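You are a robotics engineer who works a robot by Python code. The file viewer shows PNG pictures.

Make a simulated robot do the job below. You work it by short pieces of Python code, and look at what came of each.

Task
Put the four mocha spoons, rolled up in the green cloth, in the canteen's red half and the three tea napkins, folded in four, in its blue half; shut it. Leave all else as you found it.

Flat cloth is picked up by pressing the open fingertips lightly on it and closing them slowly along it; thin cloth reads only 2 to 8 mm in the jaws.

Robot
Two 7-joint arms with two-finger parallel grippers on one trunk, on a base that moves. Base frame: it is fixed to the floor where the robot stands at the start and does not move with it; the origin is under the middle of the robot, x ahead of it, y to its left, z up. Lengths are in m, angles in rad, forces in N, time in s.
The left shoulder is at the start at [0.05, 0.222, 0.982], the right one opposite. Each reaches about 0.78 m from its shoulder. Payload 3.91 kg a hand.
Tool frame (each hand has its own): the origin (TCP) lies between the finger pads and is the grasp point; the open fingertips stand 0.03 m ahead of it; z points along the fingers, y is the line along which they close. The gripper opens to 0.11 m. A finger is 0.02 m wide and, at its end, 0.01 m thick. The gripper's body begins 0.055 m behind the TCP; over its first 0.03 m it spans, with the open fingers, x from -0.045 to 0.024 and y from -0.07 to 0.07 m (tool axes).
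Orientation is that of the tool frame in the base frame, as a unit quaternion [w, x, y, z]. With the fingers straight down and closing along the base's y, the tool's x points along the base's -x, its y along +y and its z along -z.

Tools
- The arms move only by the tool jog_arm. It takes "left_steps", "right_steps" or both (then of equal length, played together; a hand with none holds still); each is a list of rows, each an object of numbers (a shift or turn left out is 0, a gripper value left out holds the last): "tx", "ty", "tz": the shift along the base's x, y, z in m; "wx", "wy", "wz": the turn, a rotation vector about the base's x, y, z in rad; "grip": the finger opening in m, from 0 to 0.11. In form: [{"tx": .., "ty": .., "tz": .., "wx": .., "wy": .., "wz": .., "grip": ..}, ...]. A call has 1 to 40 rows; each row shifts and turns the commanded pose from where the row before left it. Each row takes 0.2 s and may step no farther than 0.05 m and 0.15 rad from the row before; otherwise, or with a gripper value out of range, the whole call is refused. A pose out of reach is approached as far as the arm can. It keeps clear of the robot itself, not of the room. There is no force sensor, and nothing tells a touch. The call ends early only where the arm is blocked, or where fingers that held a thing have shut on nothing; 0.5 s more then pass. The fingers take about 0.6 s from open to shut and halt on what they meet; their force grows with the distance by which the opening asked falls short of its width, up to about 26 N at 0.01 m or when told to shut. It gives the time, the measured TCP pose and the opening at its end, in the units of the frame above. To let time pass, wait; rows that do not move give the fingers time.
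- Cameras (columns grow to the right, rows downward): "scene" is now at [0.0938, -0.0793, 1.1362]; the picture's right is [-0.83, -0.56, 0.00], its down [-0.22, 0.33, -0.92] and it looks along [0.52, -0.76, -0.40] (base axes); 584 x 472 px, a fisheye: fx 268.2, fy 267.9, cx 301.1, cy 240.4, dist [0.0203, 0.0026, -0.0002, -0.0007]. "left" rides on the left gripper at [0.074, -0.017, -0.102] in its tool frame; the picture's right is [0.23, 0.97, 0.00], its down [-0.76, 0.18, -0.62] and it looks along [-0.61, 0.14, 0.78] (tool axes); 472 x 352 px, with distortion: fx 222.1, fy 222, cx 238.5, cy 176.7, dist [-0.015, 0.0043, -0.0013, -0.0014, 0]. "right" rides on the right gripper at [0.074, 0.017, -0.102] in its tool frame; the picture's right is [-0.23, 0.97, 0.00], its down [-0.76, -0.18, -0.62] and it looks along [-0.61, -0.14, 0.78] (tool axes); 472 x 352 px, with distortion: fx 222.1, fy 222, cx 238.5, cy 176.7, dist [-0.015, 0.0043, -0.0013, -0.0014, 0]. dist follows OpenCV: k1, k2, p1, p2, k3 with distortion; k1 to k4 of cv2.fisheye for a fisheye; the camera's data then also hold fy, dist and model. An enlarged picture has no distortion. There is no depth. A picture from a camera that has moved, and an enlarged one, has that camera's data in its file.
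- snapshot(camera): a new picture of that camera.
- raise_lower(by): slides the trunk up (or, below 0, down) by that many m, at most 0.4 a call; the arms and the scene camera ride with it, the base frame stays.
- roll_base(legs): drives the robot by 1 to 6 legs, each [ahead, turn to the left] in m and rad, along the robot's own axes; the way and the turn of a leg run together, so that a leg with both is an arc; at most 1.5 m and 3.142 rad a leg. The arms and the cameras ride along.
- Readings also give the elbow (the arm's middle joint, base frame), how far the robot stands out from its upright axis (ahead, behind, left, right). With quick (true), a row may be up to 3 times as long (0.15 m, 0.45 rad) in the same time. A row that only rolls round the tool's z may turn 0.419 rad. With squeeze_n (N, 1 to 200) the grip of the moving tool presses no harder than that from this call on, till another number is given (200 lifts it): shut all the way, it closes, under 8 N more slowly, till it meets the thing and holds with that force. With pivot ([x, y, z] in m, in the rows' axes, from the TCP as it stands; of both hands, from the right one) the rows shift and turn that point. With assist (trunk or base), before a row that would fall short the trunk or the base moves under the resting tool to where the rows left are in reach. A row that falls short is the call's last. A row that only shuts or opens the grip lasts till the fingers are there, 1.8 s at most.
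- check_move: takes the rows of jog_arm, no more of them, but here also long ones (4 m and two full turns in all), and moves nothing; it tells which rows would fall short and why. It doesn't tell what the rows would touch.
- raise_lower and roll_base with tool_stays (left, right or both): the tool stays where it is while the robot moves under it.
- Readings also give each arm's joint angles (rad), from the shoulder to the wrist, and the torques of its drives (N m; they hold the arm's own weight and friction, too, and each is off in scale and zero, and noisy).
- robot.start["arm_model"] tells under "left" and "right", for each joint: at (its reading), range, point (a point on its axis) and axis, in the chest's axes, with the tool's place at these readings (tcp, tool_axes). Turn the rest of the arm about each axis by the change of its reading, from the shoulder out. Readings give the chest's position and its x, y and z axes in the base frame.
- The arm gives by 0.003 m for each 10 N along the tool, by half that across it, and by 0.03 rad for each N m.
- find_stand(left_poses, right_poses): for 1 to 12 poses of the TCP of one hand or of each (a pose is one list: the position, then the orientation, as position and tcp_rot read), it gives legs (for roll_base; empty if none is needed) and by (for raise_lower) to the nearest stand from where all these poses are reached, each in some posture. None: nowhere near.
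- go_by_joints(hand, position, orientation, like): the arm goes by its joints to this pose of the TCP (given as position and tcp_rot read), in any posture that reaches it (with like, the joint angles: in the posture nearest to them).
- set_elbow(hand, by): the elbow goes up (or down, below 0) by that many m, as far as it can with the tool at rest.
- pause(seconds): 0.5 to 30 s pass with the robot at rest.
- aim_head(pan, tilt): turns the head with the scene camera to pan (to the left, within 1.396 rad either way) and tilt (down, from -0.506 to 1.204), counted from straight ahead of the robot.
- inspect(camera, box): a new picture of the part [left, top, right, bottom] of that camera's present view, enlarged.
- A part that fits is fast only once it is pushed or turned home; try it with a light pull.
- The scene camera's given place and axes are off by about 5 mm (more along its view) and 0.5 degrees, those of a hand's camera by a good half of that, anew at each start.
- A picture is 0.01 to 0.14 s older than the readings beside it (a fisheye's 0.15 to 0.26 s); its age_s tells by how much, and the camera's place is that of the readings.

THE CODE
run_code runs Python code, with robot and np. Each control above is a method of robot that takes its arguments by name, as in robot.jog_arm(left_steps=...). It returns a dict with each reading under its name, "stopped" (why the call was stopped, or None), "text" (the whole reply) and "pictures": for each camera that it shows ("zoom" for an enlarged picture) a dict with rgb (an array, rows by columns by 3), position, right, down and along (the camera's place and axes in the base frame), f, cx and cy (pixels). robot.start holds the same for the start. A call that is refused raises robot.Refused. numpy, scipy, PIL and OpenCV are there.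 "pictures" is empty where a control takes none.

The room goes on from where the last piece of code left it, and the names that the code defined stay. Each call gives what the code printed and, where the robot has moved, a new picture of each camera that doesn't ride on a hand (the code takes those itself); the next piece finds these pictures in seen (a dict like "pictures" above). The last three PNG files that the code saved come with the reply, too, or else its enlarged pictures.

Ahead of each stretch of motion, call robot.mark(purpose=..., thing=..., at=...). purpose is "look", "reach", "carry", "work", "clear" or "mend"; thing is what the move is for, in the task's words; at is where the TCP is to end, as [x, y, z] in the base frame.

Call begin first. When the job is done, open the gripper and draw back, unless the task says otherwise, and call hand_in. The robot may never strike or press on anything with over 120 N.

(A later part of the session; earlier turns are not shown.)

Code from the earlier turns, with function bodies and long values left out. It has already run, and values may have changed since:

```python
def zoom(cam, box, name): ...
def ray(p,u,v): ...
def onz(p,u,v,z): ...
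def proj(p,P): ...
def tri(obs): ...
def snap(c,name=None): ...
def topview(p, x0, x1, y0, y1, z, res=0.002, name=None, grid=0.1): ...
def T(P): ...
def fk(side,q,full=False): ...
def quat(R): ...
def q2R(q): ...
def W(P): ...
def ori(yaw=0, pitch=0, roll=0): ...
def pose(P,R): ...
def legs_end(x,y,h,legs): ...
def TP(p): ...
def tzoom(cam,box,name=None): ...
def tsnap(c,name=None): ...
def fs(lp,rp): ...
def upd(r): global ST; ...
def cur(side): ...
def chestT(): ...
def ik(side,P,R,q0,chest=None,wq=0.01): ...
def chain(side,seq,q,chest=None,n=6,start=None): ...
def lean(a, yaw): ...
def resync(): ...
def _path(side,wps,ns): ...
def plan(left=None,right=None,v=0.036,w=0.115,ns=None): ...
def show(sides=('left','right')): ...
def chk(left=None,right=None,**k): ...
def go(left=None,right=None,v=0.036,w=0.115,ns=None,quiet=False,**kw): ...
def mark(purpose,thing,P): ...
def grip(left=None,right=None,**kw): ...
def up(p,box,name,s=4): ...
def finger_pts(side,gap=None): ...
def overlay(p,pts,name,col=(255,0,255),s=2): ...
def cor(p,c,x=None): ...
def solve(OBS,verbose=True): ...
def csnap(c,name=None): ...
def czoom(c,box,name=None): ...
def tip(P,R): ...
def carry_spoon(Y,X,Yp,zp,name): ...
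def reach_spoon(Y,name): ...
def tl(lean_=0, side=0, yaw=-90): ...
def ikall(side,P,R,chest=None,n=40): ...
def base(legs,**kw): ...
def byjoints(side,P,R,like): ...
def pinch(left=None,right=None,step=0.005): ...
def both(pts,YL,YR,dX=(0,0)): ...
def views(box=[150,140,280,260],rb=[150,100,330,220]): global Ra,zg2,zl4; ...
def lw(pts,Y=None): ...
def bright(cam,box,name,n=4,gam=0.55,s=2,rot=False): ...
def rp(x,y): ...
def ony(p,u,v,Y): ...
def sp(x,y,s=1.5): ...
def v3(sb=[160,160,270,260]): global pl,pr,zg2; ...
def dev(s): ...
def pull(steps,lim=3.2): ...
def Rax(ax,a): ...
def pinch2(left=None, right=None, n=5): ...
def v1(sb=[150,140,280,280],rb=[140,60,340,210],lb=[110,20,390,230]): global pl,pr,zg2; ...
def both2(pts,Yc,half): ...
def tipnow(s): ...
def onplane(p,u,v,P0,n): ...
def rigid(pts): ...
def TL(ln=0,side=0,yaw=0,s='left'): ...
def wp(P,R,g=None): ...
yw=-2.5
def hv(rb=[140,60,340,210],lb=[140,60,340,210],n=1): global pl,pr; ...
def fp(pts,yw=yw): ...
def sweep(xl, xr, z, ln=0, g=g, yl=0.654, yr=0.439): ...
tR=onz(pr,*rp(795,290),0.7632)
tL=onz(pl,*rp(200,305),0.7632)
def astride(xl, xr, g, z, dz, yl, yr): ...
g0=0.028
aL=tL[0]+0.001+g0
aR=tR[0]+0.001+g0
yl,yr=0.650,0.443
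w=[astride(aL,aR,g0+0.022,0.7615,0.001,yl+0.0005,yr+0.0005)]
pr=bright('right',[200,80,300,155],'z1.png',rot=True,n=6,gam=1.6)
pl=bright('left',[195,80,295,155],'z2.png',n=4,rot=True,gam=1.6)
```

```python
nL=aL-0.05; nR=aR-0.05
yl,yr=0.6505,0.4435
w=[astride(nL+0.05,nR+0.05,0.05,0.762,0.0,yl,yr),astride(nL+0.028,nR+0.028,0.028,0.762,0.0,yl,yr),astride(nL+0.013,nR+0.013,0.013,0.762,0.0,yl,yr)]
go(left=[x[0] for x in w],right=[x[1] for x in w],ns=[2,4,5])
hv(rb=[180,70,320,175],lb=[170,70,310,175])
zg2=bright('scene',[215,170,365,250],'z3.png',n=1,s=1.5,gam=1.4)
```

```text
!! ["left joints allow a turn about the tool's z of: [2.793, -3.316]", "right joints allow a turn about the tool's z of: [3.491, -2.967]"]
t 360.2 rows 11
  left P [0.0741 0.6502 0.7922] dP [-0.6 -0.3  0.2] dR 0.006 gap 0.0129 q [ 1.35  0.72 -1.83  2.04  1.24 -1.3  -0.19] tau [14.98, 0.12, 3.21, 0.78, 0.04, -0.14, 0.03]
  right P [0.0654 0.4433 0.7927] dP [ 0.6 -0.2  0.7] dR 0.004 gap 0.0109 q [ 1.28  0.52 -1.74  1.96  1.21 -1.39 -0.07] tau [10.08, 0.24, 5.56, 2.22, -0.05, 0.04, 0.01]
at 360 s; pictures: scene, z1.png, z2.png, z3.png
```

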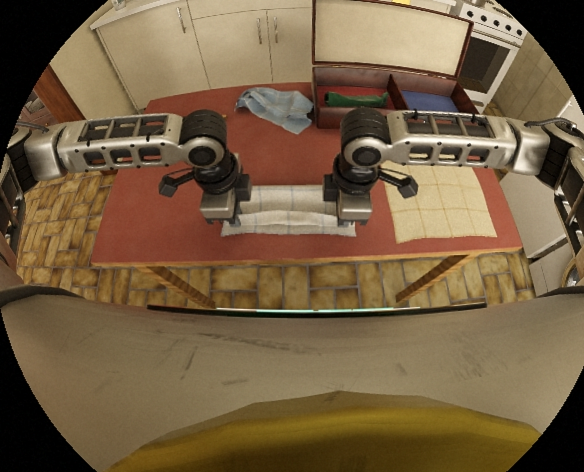

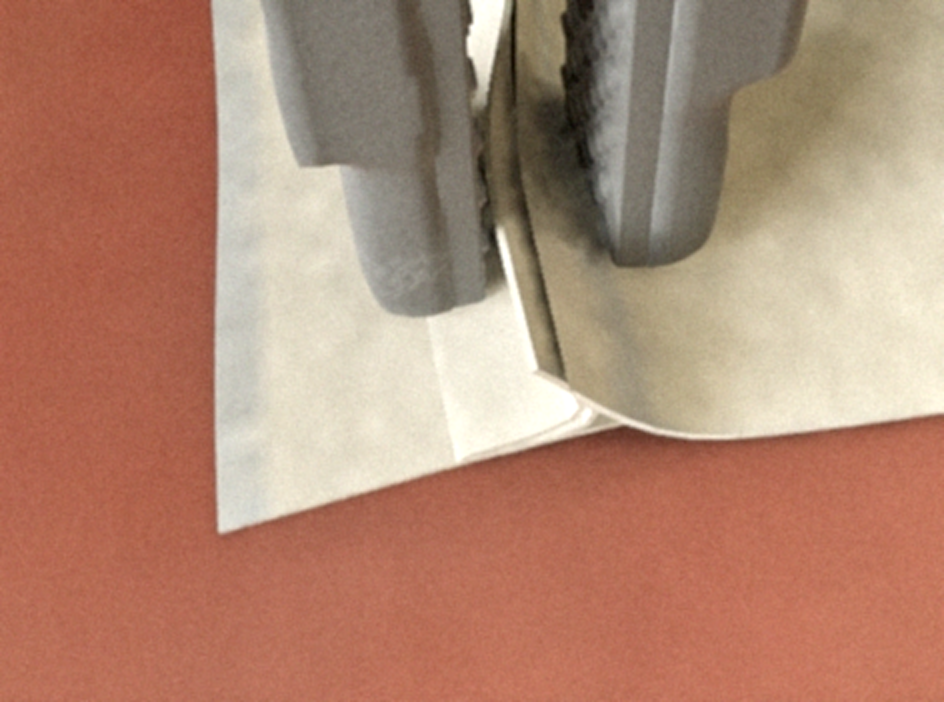

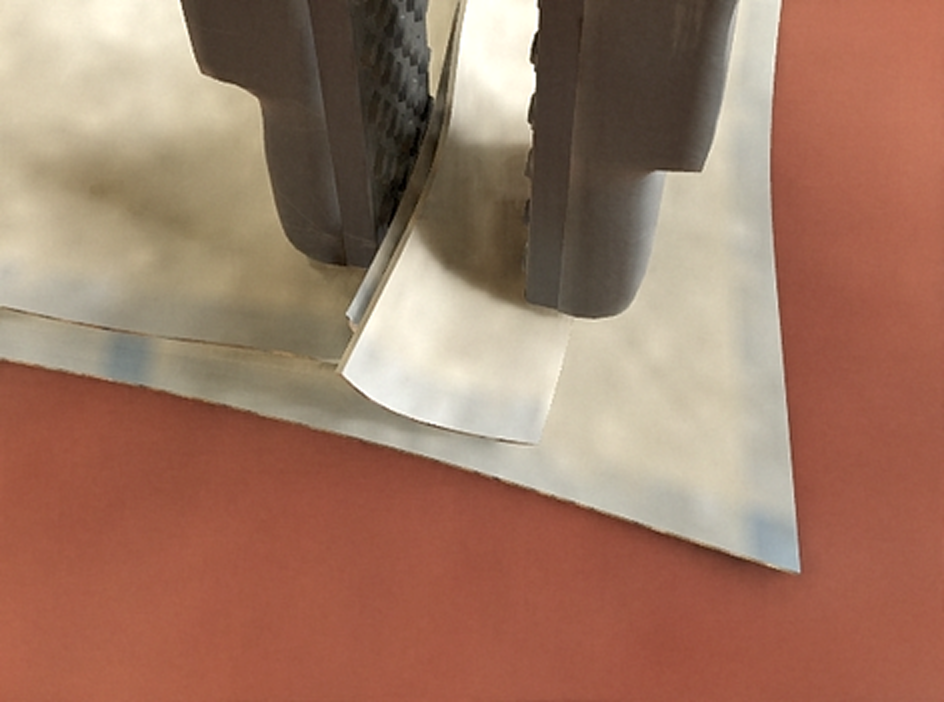

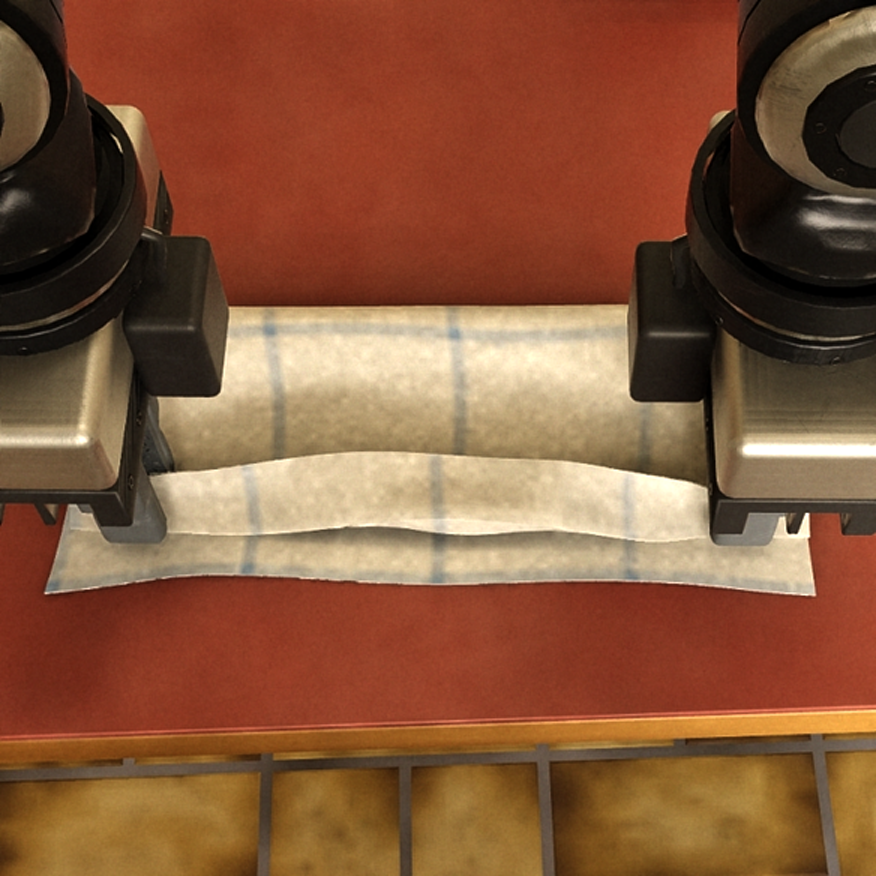

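```python
fL=nL+0.013; fR=nR+0.012
w=[astride(fL-0.004,fR-0.003,0.013,0.7665,0.0,yl,yr),astride(fL-0.013,fR-0.012,0.03,0.7705,0.0,yl,yr),astride(fL-0.036,fR-0.035,0.04,0.7715,0.0,yl,yr)]
go(left=[x[0] for x in w],right=[x[1] for x in w],ns=[2,3,4])
hv(rb=[190,50,390,200],lb=[100,50,300,200])
zg2=bright('scene',[215,170,365,250],'z3.png',n=1,s=1.5,gam=1.4)
```

```text
!! ["left joints allow a turn about the tool's z of: [3.142, -3.142]", "right joints allow a turn about the tool's z of: [3.316, -3.142]"]
t 362.6 rows 9
  left P [0.0245 0.6504 0.801 ] dP [-0.7 -0.1 -0.5] dR 0.004 gap 0.0399 q [ 1.34  0.75 -1.84  2.22  1.17 -1.35 -0.03] tau [13.43, 0.5, 3.05, 1.3, 0.12, -0.13, 0.02]
  right P [0.0155 0.443  0.8015] dP [ 0.1 -0.5 -0. ] dR 0.004 gap 0.0406 q [ 1.28  0.54 -1.77  2.14  1.16 -1.42  0.09] tau [9.1, 0.16, 5.4, 2.31, 0.04, 0.06, -0.05]
at 363 s; pictures: scene, z1.png, z2.png, z3.png
```

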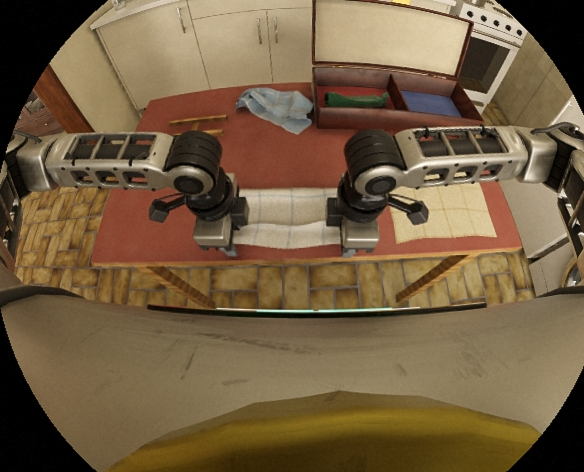

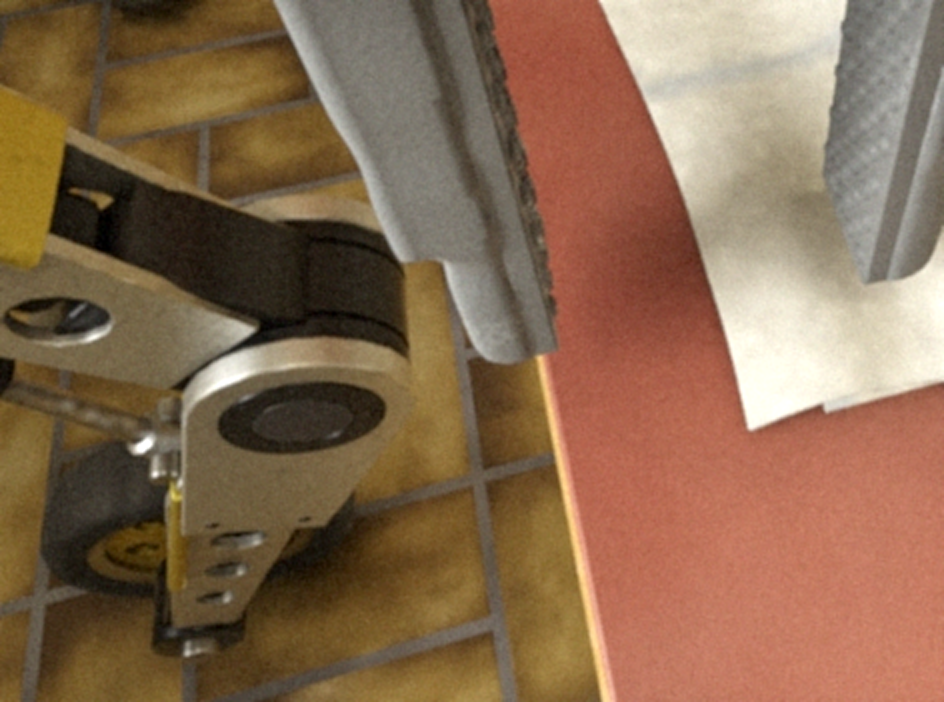

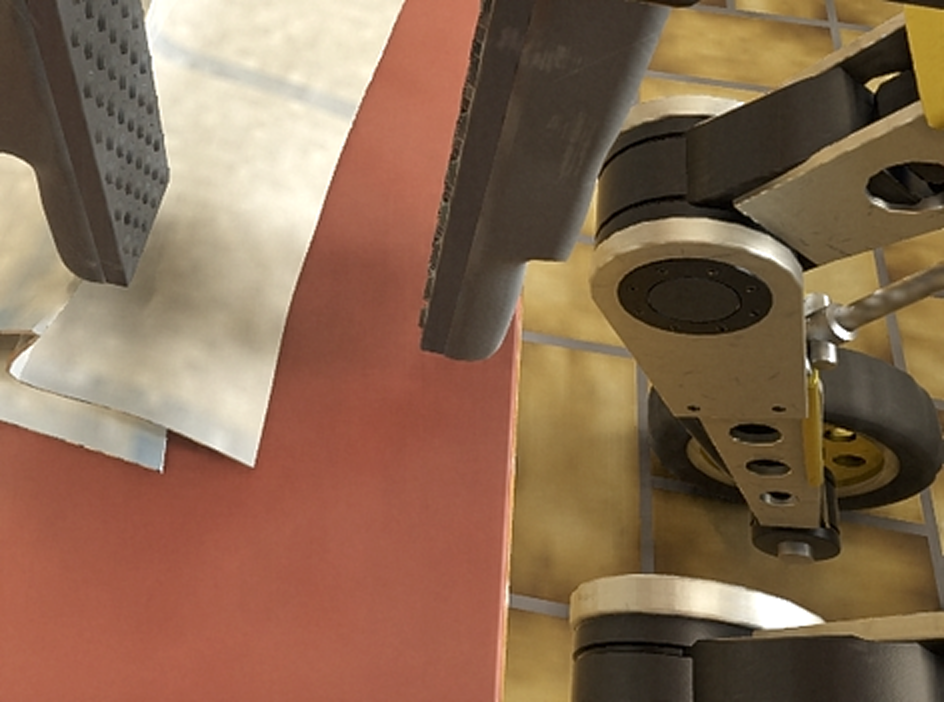

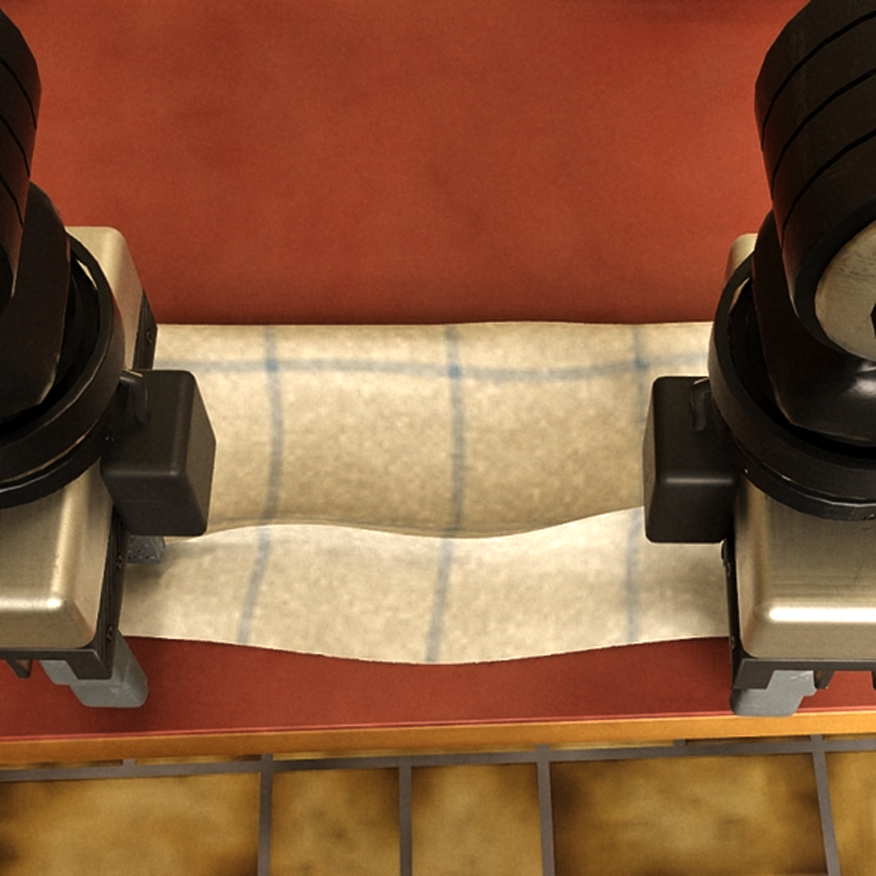

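```python
print([np.round(onz(zg2,*sp(x,y),0.765),3) for x,y in [(180,324),(450,323),(700,322),(220,364),(455,371),(680,358)]])
print('corners R up/low',onz(pr,*rp(750,430),0.7615),onz(pr,*rp(826,410),0.7612),'L',onz(pl,*rp(254,466),0.7615),onz(pl,*rp(163,473),0.7612))
def two(xl,xr,yl,yr,z,g=None,ln=0):
    return wp([xl,yl,z],TL(ln,0,yw,'left'),g), wp([xr,yr,z],TL(ln,0,yw,'right'),g)
def run2(w,**k): return go(left=[x[0] for x in w],right=[x[1] for x in w],**k)
yl,yr=0.635,0.455
run2([two(0.04,0.03,0.647,0.446,0.785,0.025),two(0.10,0.09,yl,yr,0.779,0.0),two(0.103,0.093,yl,yr,0.7618,0.0),two(0.128,0.118,yl-0.001,yr-0.001,0.7618,0.0)],ns=[2,4,3,5])
hv(rb=[60,30,420,300],lb=[60,30,420,300])
zg2=bright('scene',[215,160,365,255],'z3.png',n=1,s=1.5,gam=1.4)
```

```text
[array([0.146, 0.641, 0.765]), array([0.143, 0.542, 0.765]), array([0.141, 0.451, 0.765]), array([0.128, 0.625, 0.765]), array([0.123, 0.54 , 0.765]), array([0.126, 0.459, 0.765])]
corners R up/low [0.0158 0.4215 0.7615] [0.027  0.4215 0.7612] L [0.0249 0.6762 0.7615] [0.0368 0.6793 0.7612]
  !! ["left joints allow a turn about the tool's z of: [2.618, -3.84]", "right joints allow a turn about the tool's z of: [3.665, -2.793]"]
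t 366.2 rows 14
  left P [0.1274 0.6336 0.7918] dP [-0.6 -0.4 -0. ] dR 0.005 gap 0.0 q [ 1.36  0.61 -1.78  1.82  1.31 -1.3  -0.31] tau [16.98, 0.25, 4.02, 0.89, -0.05, -0.09, 0.05]
  right P [0.118  0.4537 0.7921] dP [ 0.  -0.3  0.3] dR 0.005 gap 0.0 q [ 1.31  0.43 -1.72  1.73  1.29 -1.36 -0.22] tau [11.26, -0.09, 6.11, 1.88, -0.04, 0.06, 0.01]
at 366 s; pictures: scene, z1.png, z2.png, z3.png
```

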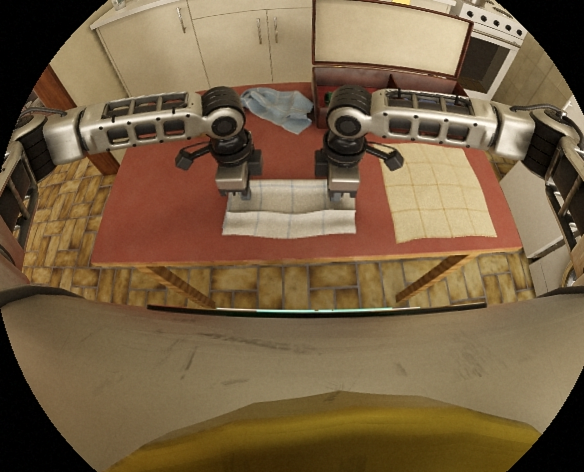

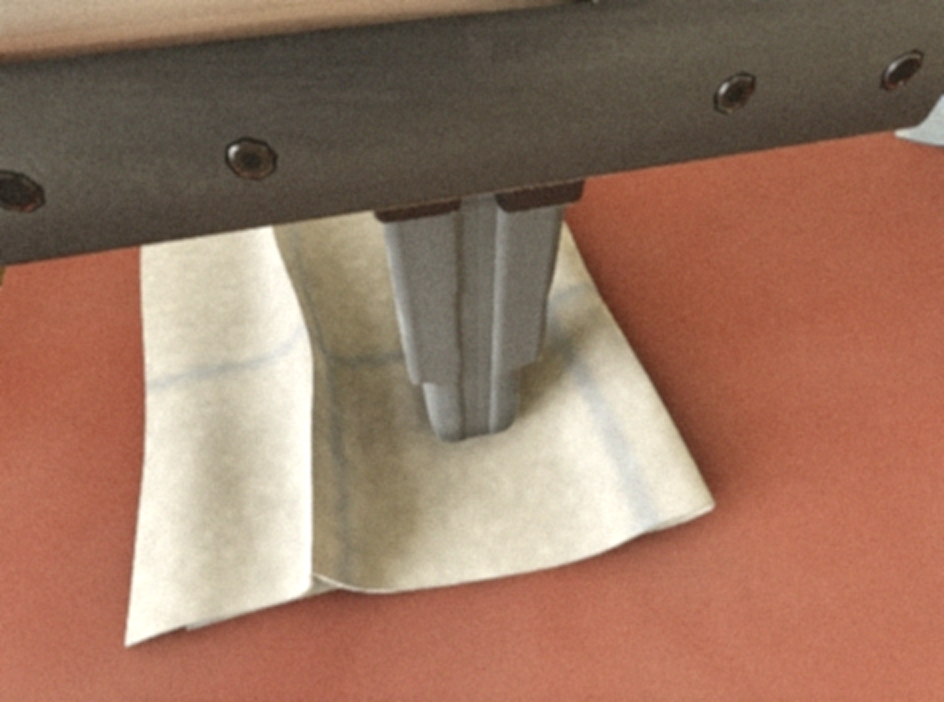

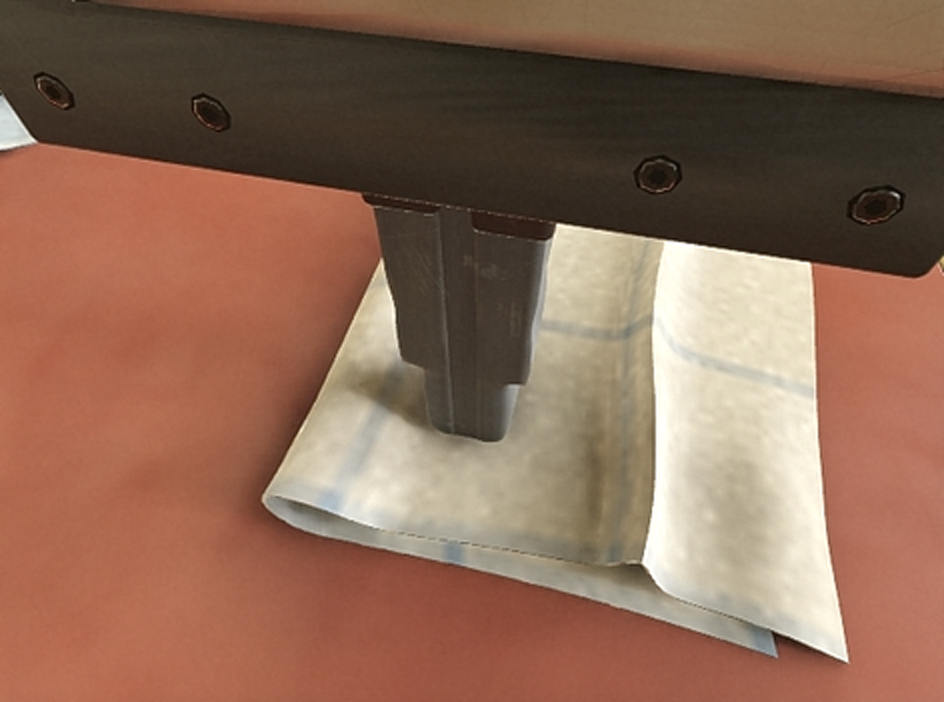

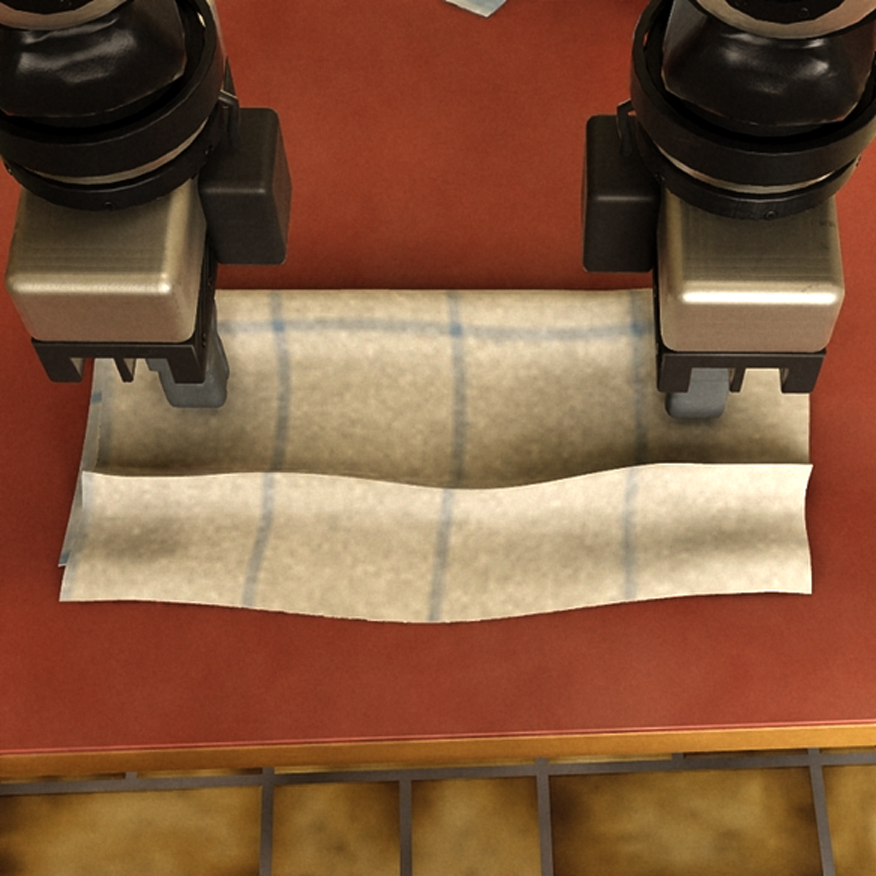

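```python
rL=tri([(pl,*rp(655,320)),(zg2,*sp(272,473))]); rR=tri([(pr,*rp(305,325)),(zg2,*sp(634,465))])
print(rL,rR)
zr=(rL[0][2]+rR[0][2])/2
xL=onz(pl,*rp(657,440),rL[0][2]); xR=onz(pr,*rp(313,440),rR[0][2]); print(xL,xR)
print('corners R up/low',onz(pr,*rp(125,645),0.7615),onz(pr,*rp(187,630),0.7612),'L',onz(pl,*rp(848,662),0.7615),onz(pl,*rp(778,657),0.7612))
print('fold',onz(pr,*rp(714,507),0.765),onz(pl,*rp(262,500),0.765))
```

```text
(array([0.0845, 0.6044, 0.7724]), [0.0003, 0.0003]) (array([0.0809, 0.4793, 0.7774]), [0.0001, 0.0001])
[0.0841 0.6403 0.7724] [0.0799 0.4465 0.7774]
corners R up/low [0.0365 0.4202 0.7615] [0.0482 0.4197 0.7612] L [0.0446 0.6763 0.7615] [0.058  0.6779 0.7612]
fold [0.1628 0.4125 0.765 ] [0.1707 0.6681 0.765 ]
at 366 s; pictures: none, as the robot has not moved
```

```python
yl,yr=0.637,0.452
run2([two(0.122,0.113,0.634,0.454,0.783,0.012),two(0.088,0.083,yl,yr,0.785,0.028),two(0.0845,0.080,yl,yr,0.7648,0.028)],ns=[2,3,3],quiet=True)
pinch2([0,0,0],[0,0,0],n=3)
run2([two(0.0845+0.015,0.080+0.013,yl-0.0005,yr-0.0005,0.766)],ns=[4])
hv(rb=[60,30,420,300],lb=[60,30,420,300])
zg2=bright('scene',[215,160,365,255],'z3.png',n=1,s=1.5,gam=1.4)
```

```text
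!! ["left joints allow a turn about the tool's z of: [2.793, -3.316]", "right joints allow a turn about the tool's z of: [3.491, -2.967]"]
  !! ["left joints allow a turn about the tool's z of: [2.793, -3.316]", "right joints allow a turn about the tool's z of: [3.491, -2.967]"]
  left P [0.0837 0.6366 0.7948] dP [-0.8 -0.4 -0. ] dR 0.003 gap 0.0018 q [ 1.36  0.66 -1.82  2.    1.26 -1.31 -0.18] tau [15.32, 0.22, 3.45, 0.75, 0.01, -0.12, 0.02]
  right P [0.0794 0.4516 0.7943] dP [-0.6 -0.4 -0.5] dR 0.006 gap 0.0018 q [ 1.29  0.48 -1.73  1.89  1.24 -1.38 -0.1 ] tau [10.61, -0.29, 5.9, 1.89, -0.03, 0.06, -0.02]
  !! ["left joints allow a turn about the tool's z of: [2.793, -3.316]", "right joints allow a turn about the tool's z of: [3.491, -2.793]"]
t 376.2 rows 4
  left P [0.0989 0.6361 0.7954] dP [-0.6 -0.4 -0.6] dR 0.003 gap 0.0018 q [ 1.36  0.65 -1.8   1.94  1.28 -1.3  -0.23] tau [15.92, -0.05, 3.66, 0.69, 0.05, -0.04, -0.01]
  right P [0.0925 0.4518 0.7959] dP [-0.5  0.3 -0.1] dR 0.006 gap 0.0018 q [ 1.3   0.47 -1.72  1.85  1.26 -1.38 -0.14] tau [11.17, -0.72, 5.99, 1.78, 0.0, -0.01, 0.0]
at 376 s; pictures: scene, z1.png, z2.png, z3.png
```

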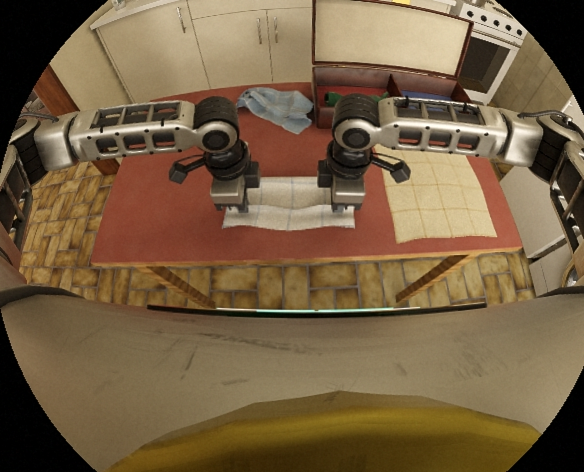

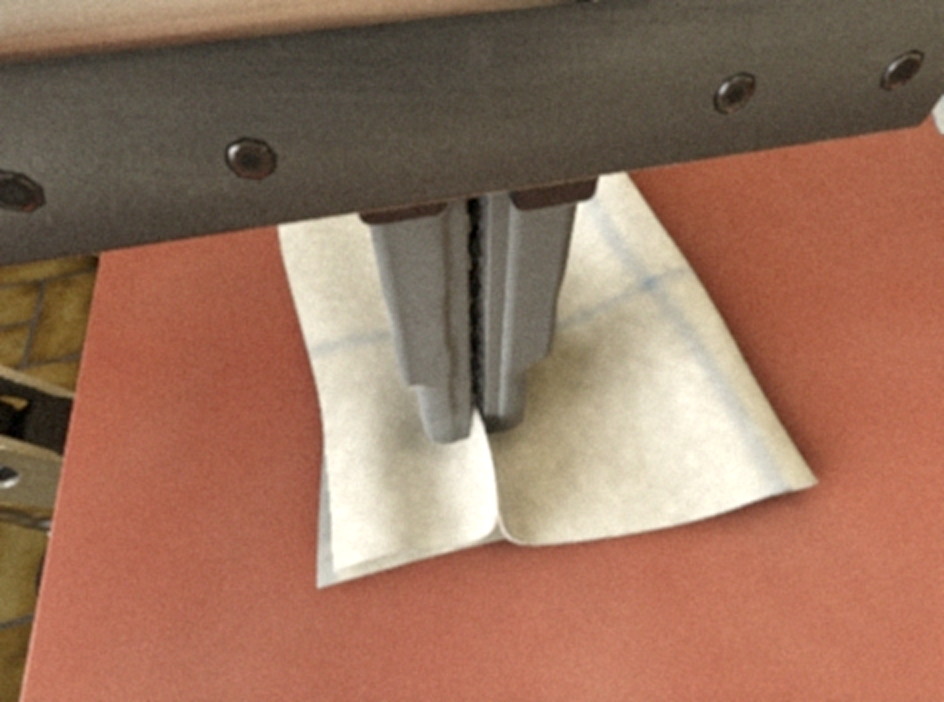

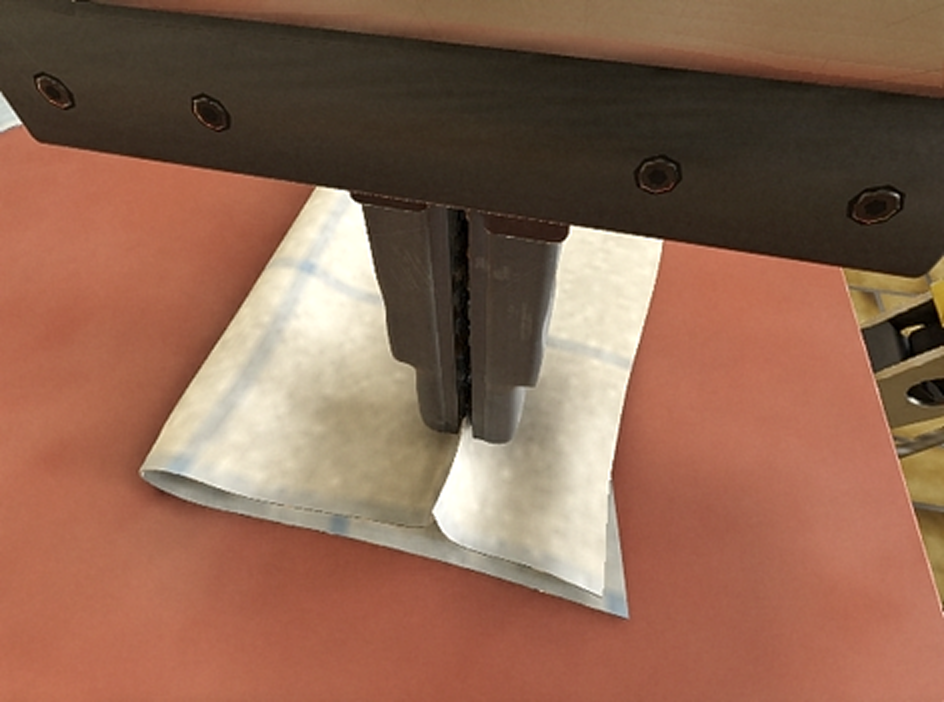

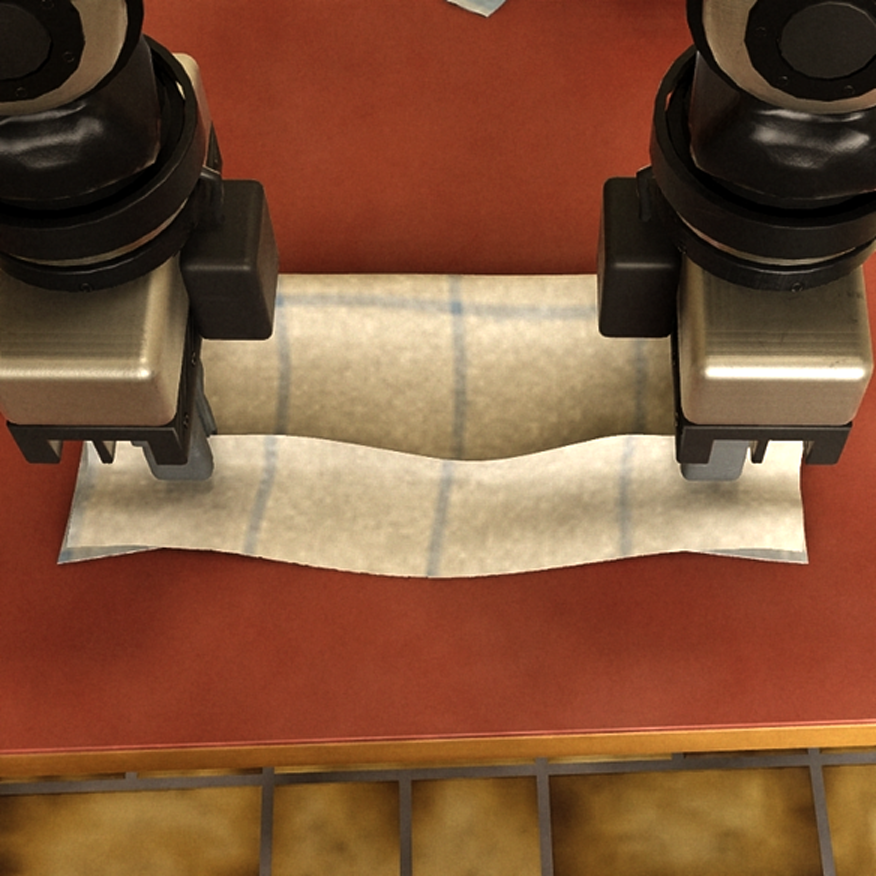

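```python
nL=0.0995-0.002; nR=0.093-0.002; yl,yr=0.6365,0.4515
w=[astride(nL+0.002,nR+0.002,0.002,0.7616,-0.0001,yl,yr)]
run2([(wp([nL+0.001,yl,0.7616],TL(0,0,yw,'left')),wp([nR+0.001,yr,0.7616],TL(0,0,yw,'right')))],ns=[2],quiet=True)
run2([astride(nL+0.014,nR+0.014,0.014,0.7616,-0.0002,yl,yr),astride(nL+0.04,nR+0.04,0.04,0.7616,-0.0004,yl,yr)],ns=[4,6])
hv(rb=[60,30,420,300],lb=[60,30,420,300])
zg2=bright('scene',[215,160,365,255],'z3.png',n=1,s=1.5,gam=1.4)
```

```text
!! ["left joints allow a turn about the tool's z of: [2.793, -3.316]", "right joints allow a turn about the tool's z of: [3.491, -2.793]"]
  !! ["left joints allow a turn about the tool's z of: [2.793, -3.316]", "right joints allow a turn about the tool's z of: [3.665, -2.793]"]
t 379.2 rows 10
  left P [0.1164 0.636  0.792 ] dP [-0.9 -0.5  0.4] dR 0.005 gap 0.0399 q [ 1.36  0.63 -1.79  1.87  1.29 -1.3  -0.28] tau [16.49, -0.32, 3.59, 0.41, -0.12, -0.03, 0.0]
  right P [0.1099 0.4517 0.7919] dP [-0.8  0.2  0.3] dR 0.005 gap 0.0399 q [ 1.29  0.45 -1.71  1.77  1.26 -1.38 -0.2 ] tau [10.78, 0.03, 5.64, 1.73, -0.13, 0.02, 0.03]
at 379 s; pictures: scene, z1.png, z2.png, z3.png
```

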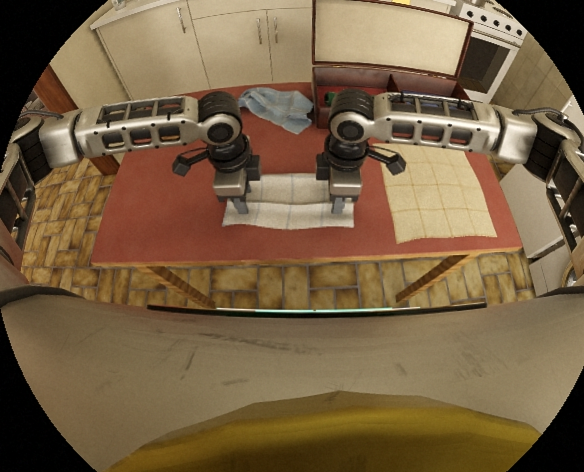

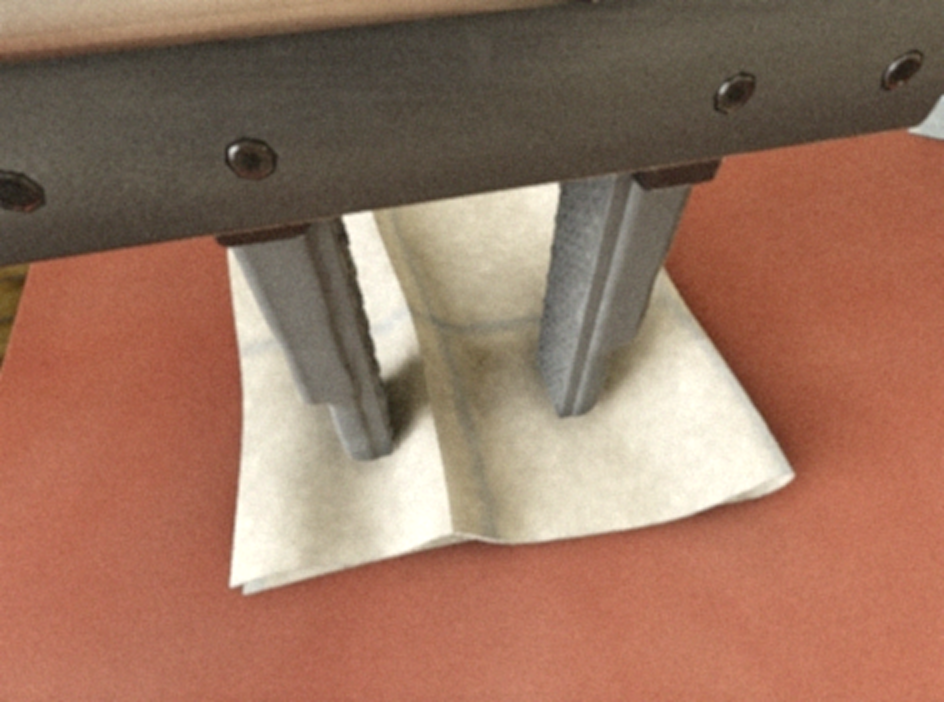

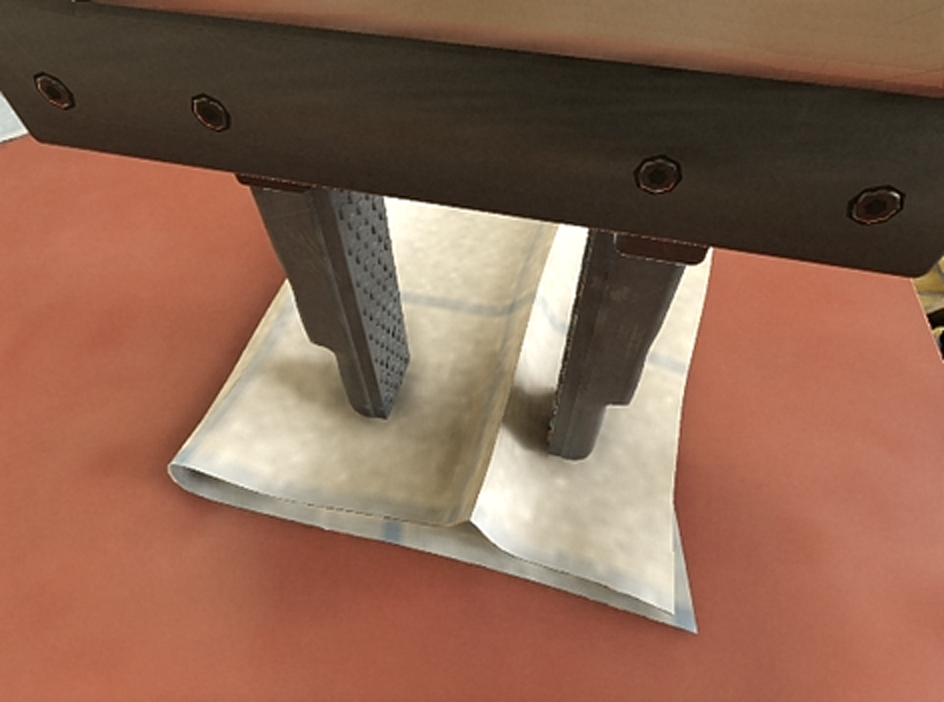

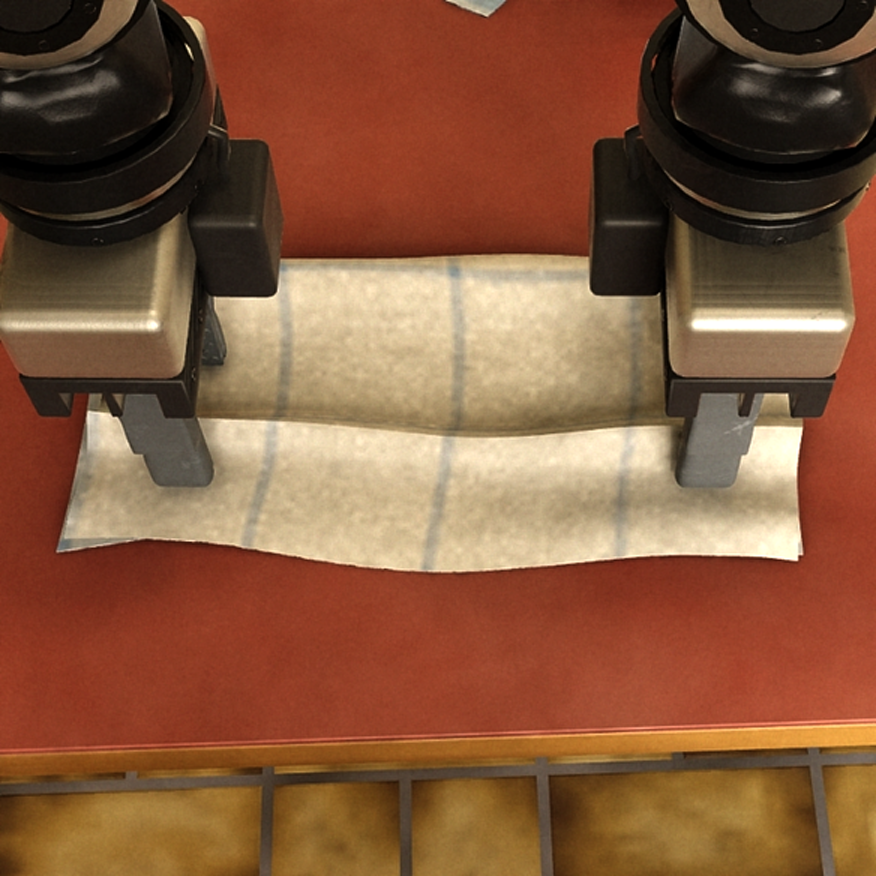

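```python
run2([astride(nL+0.04,nR+0.04,0.04,0.7603,0.0,yl,yr),astride(nL+0.05,nR+0.048,0.052,0.7603,0.0,yl,yr)],ns=[2,4])
hv(rb=[60,30,420,300],lb=[60,30,420,300])
zg2=bright('scene',[215,160,365,255],'z3.png',n=1,s=1.5,gam=1.4)
```

```text
!! ["left joints allow a turn about the tool's z of: [2.618, -3.84]", "right joints allow a turn about the tool's z of: [3.316, -2.793]"]
t 380.7 rows 6
  left P [0.1199 0.6363 0.7916] dP [-1.6 -0.2  1.3] dR 0.003 gap 0.0522 q [ 1.36  0.63 -1.79  1.84  1.31 -1.3  -0.3 ] tau [14.91, -0.2, 3.81, -0.19, -0.21, 0.09, 0.01]
  right P [0.1125 0.4515 0.7918] dP [-0.5  0.   1.5] dR 0.002 gap 0.0514 q [ 1.29  0.44 -1.7   1.76  1.27 -1.37 -0.21] tau [9.86, -0.46, 5.24, 0.96, -0.25, 0.15, -0.05]
at 381 s; pictures: scene, z1.png, z2.png, z3.png
```

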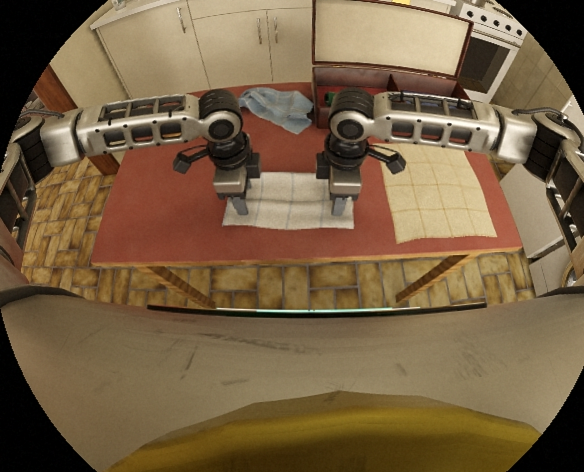

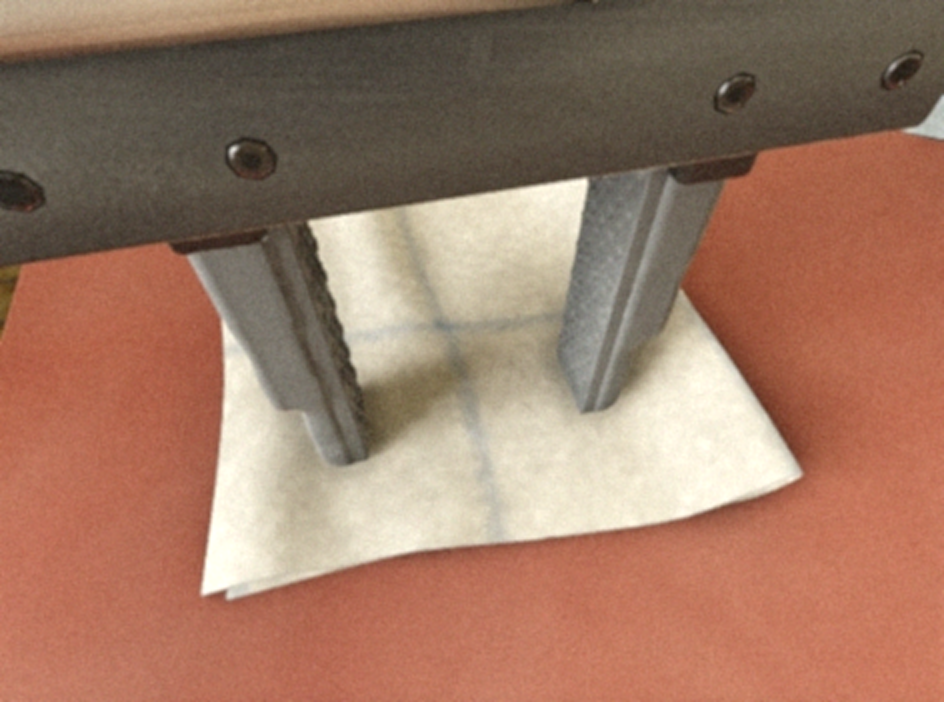

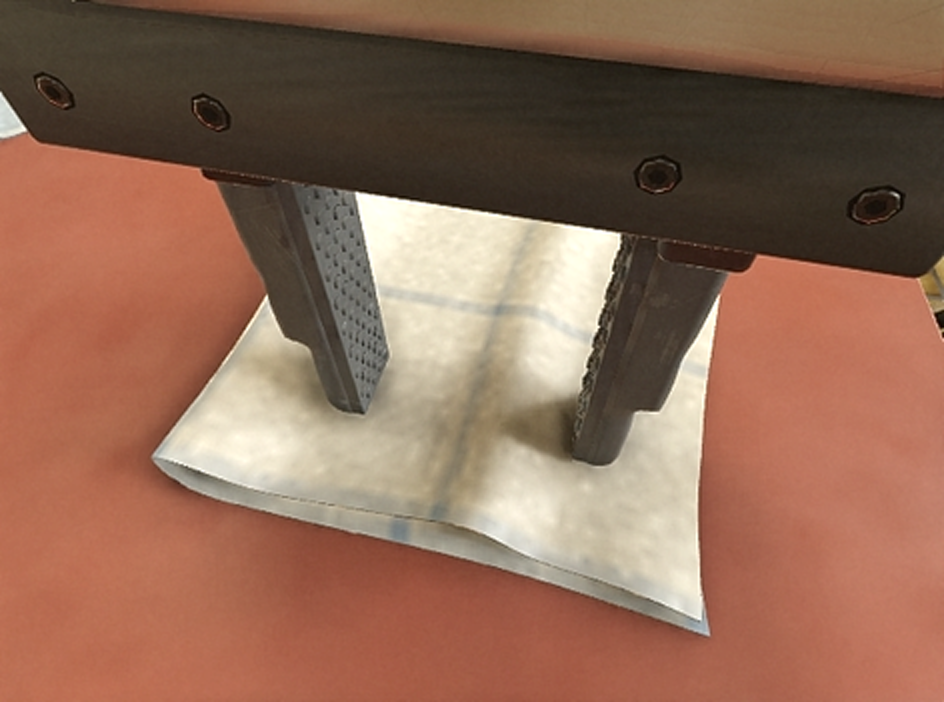

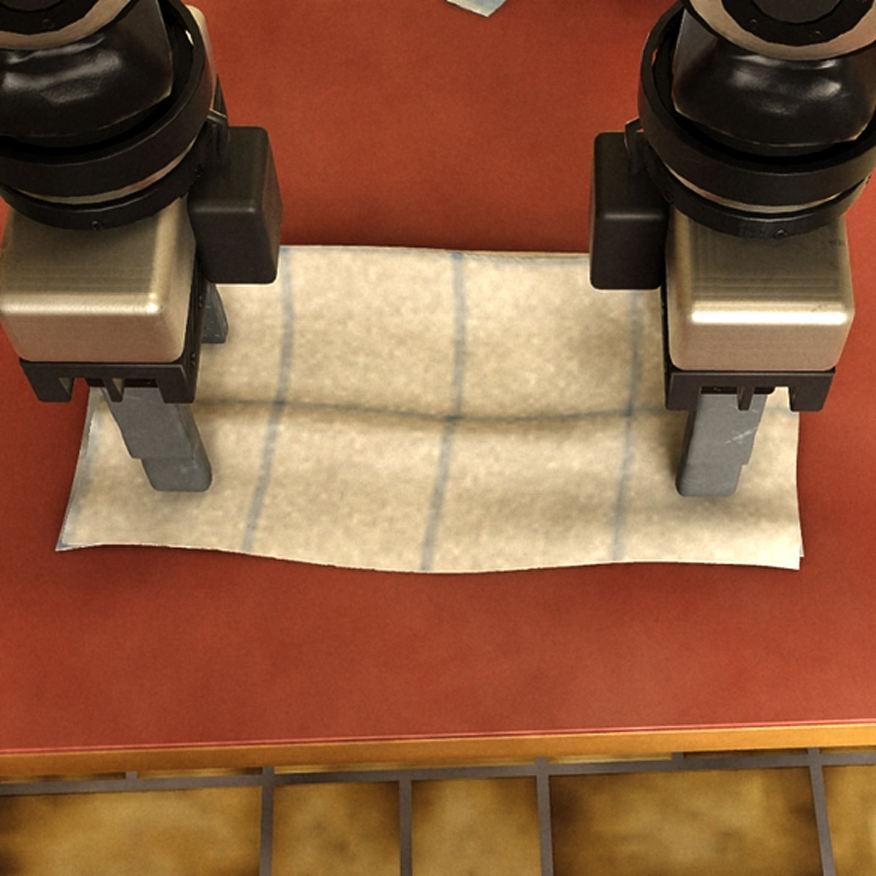

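```python
cl=[onz(zg2,*sp(x,y),0.7625) for x,y in [(458,258),(460,340),(453,418),(440,490),(427,570)]]
print(np.round(cl,4))
print('corners',onz(pr,*rp(203,595),0.7615),onz(pr,*rp(228,600),0.7612),onz(pr,*rp(801,474),0.765),onz(pl,*rp(702,620),0.7625),onz(pl,*rp(709,636),0.7612),onz(pl,*rp(153,459),0.765))
```

```text
[[0.1823 0.5384 0.7625]
 [0.1448 0.5383 0.7625]
 [0.111  0.5414 0.7625]
 [0.0815 0.5465 0.7625]
 [0.0501 0.5513 0.7625]]
corners [0.0462 0.423  0.7615] [0.0512 0.4207 0.7612] [0.1811 0.4117 0.765 ] [0.0652 0.6767 0.7625] [0.0635 0.6792 0.7612] [0.1924 0.6663 0.765 ]
at 381 s; pictures: none, as the robot has not moved
```

```python
cP=np.array([0.122,0.5435,0.7598]); R2=ori(-4.5)
a=dict(left=[wp([0.121,0.64,0.785],TL(0,0,yw,'left')),wp([0.125,0.72,0.83],TL(3,0,yw,'left')),wp([0.13,0.77,0.85],TL(5,0,yw,'left'),0.04),wp([0.13,0.775,0.85],TL(5,0,yw,'left'))],
       right=[wp([0.113,0.453,0.785],TL(0,0,yw,'right')),wp([0.118,0.50,0.805],ori(45)),wp(cP+[0,0,0.022],R2,0.056),wp(cP,R2)])
r=chk(**a)
if 'every row' in r['text']:
    mark('reach','the white tea napkin',cP+[0,0,0.03])
    go(**a,ns=[2,6,7,3])
    mark('work','the white tea napkin',cP+[0,0,0.18])
    go(right=[(None,None,0.028)],ns=[7])
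    pr=bright('right',[90,20,390,245],'z1.png',rot=True,n=1,gam=1.2)
    zg2=bright('scene',[215,160,365,255],'z3.png',n=1,s=1.5,gam=1.4)
```

```text
17 rows: every row is in reach
  !! ["left joints allow a turn about the tool's z of: [2.269, -3.665]", "right joints allow a turn about the tool's z of: [2.094, -4.363]"]
t 385.0 rows 20
  left P [0.1261 0.7748 0.88  ] dP [-1.3 -0.3  0.1] dR 0.006 gap 0.0403 q [ 1.57  1.12 -1.76  2.07  1.41 -1.36 -0.61] tau [13.68, -0.7, 3.78, 0.14, 0.02, -0.13, 0.05]
  right P [0.1215 0.5438 0.7917] dP [-0.5  0.3  1.9] dR 0.005 gap 0.0546 q [ 1.21  0.15 -1.6   1.52  1.22 -1.47  1.43] tau [10.48, -1.24, 4.9, 1.78, -0.06, 0.11, 0.01]
  !! ["right joints allow a turn about the tool's z of: [2.094, -4.363]"]
t 387.3 rows 7
  right P [0.1221 0.5436 0.7918] dP [0.1 0.1 2. ] dR 0.004 gap 0.0259 q [ 1.21  0.15 -1.6   1.52  1.22 -1.47  1.43] tau [9.43, -0.83, 4.41, 2.09, 0.16, 0.02, 0.05]
at 387 s; pictures: scene, z1.png, z3.png
```

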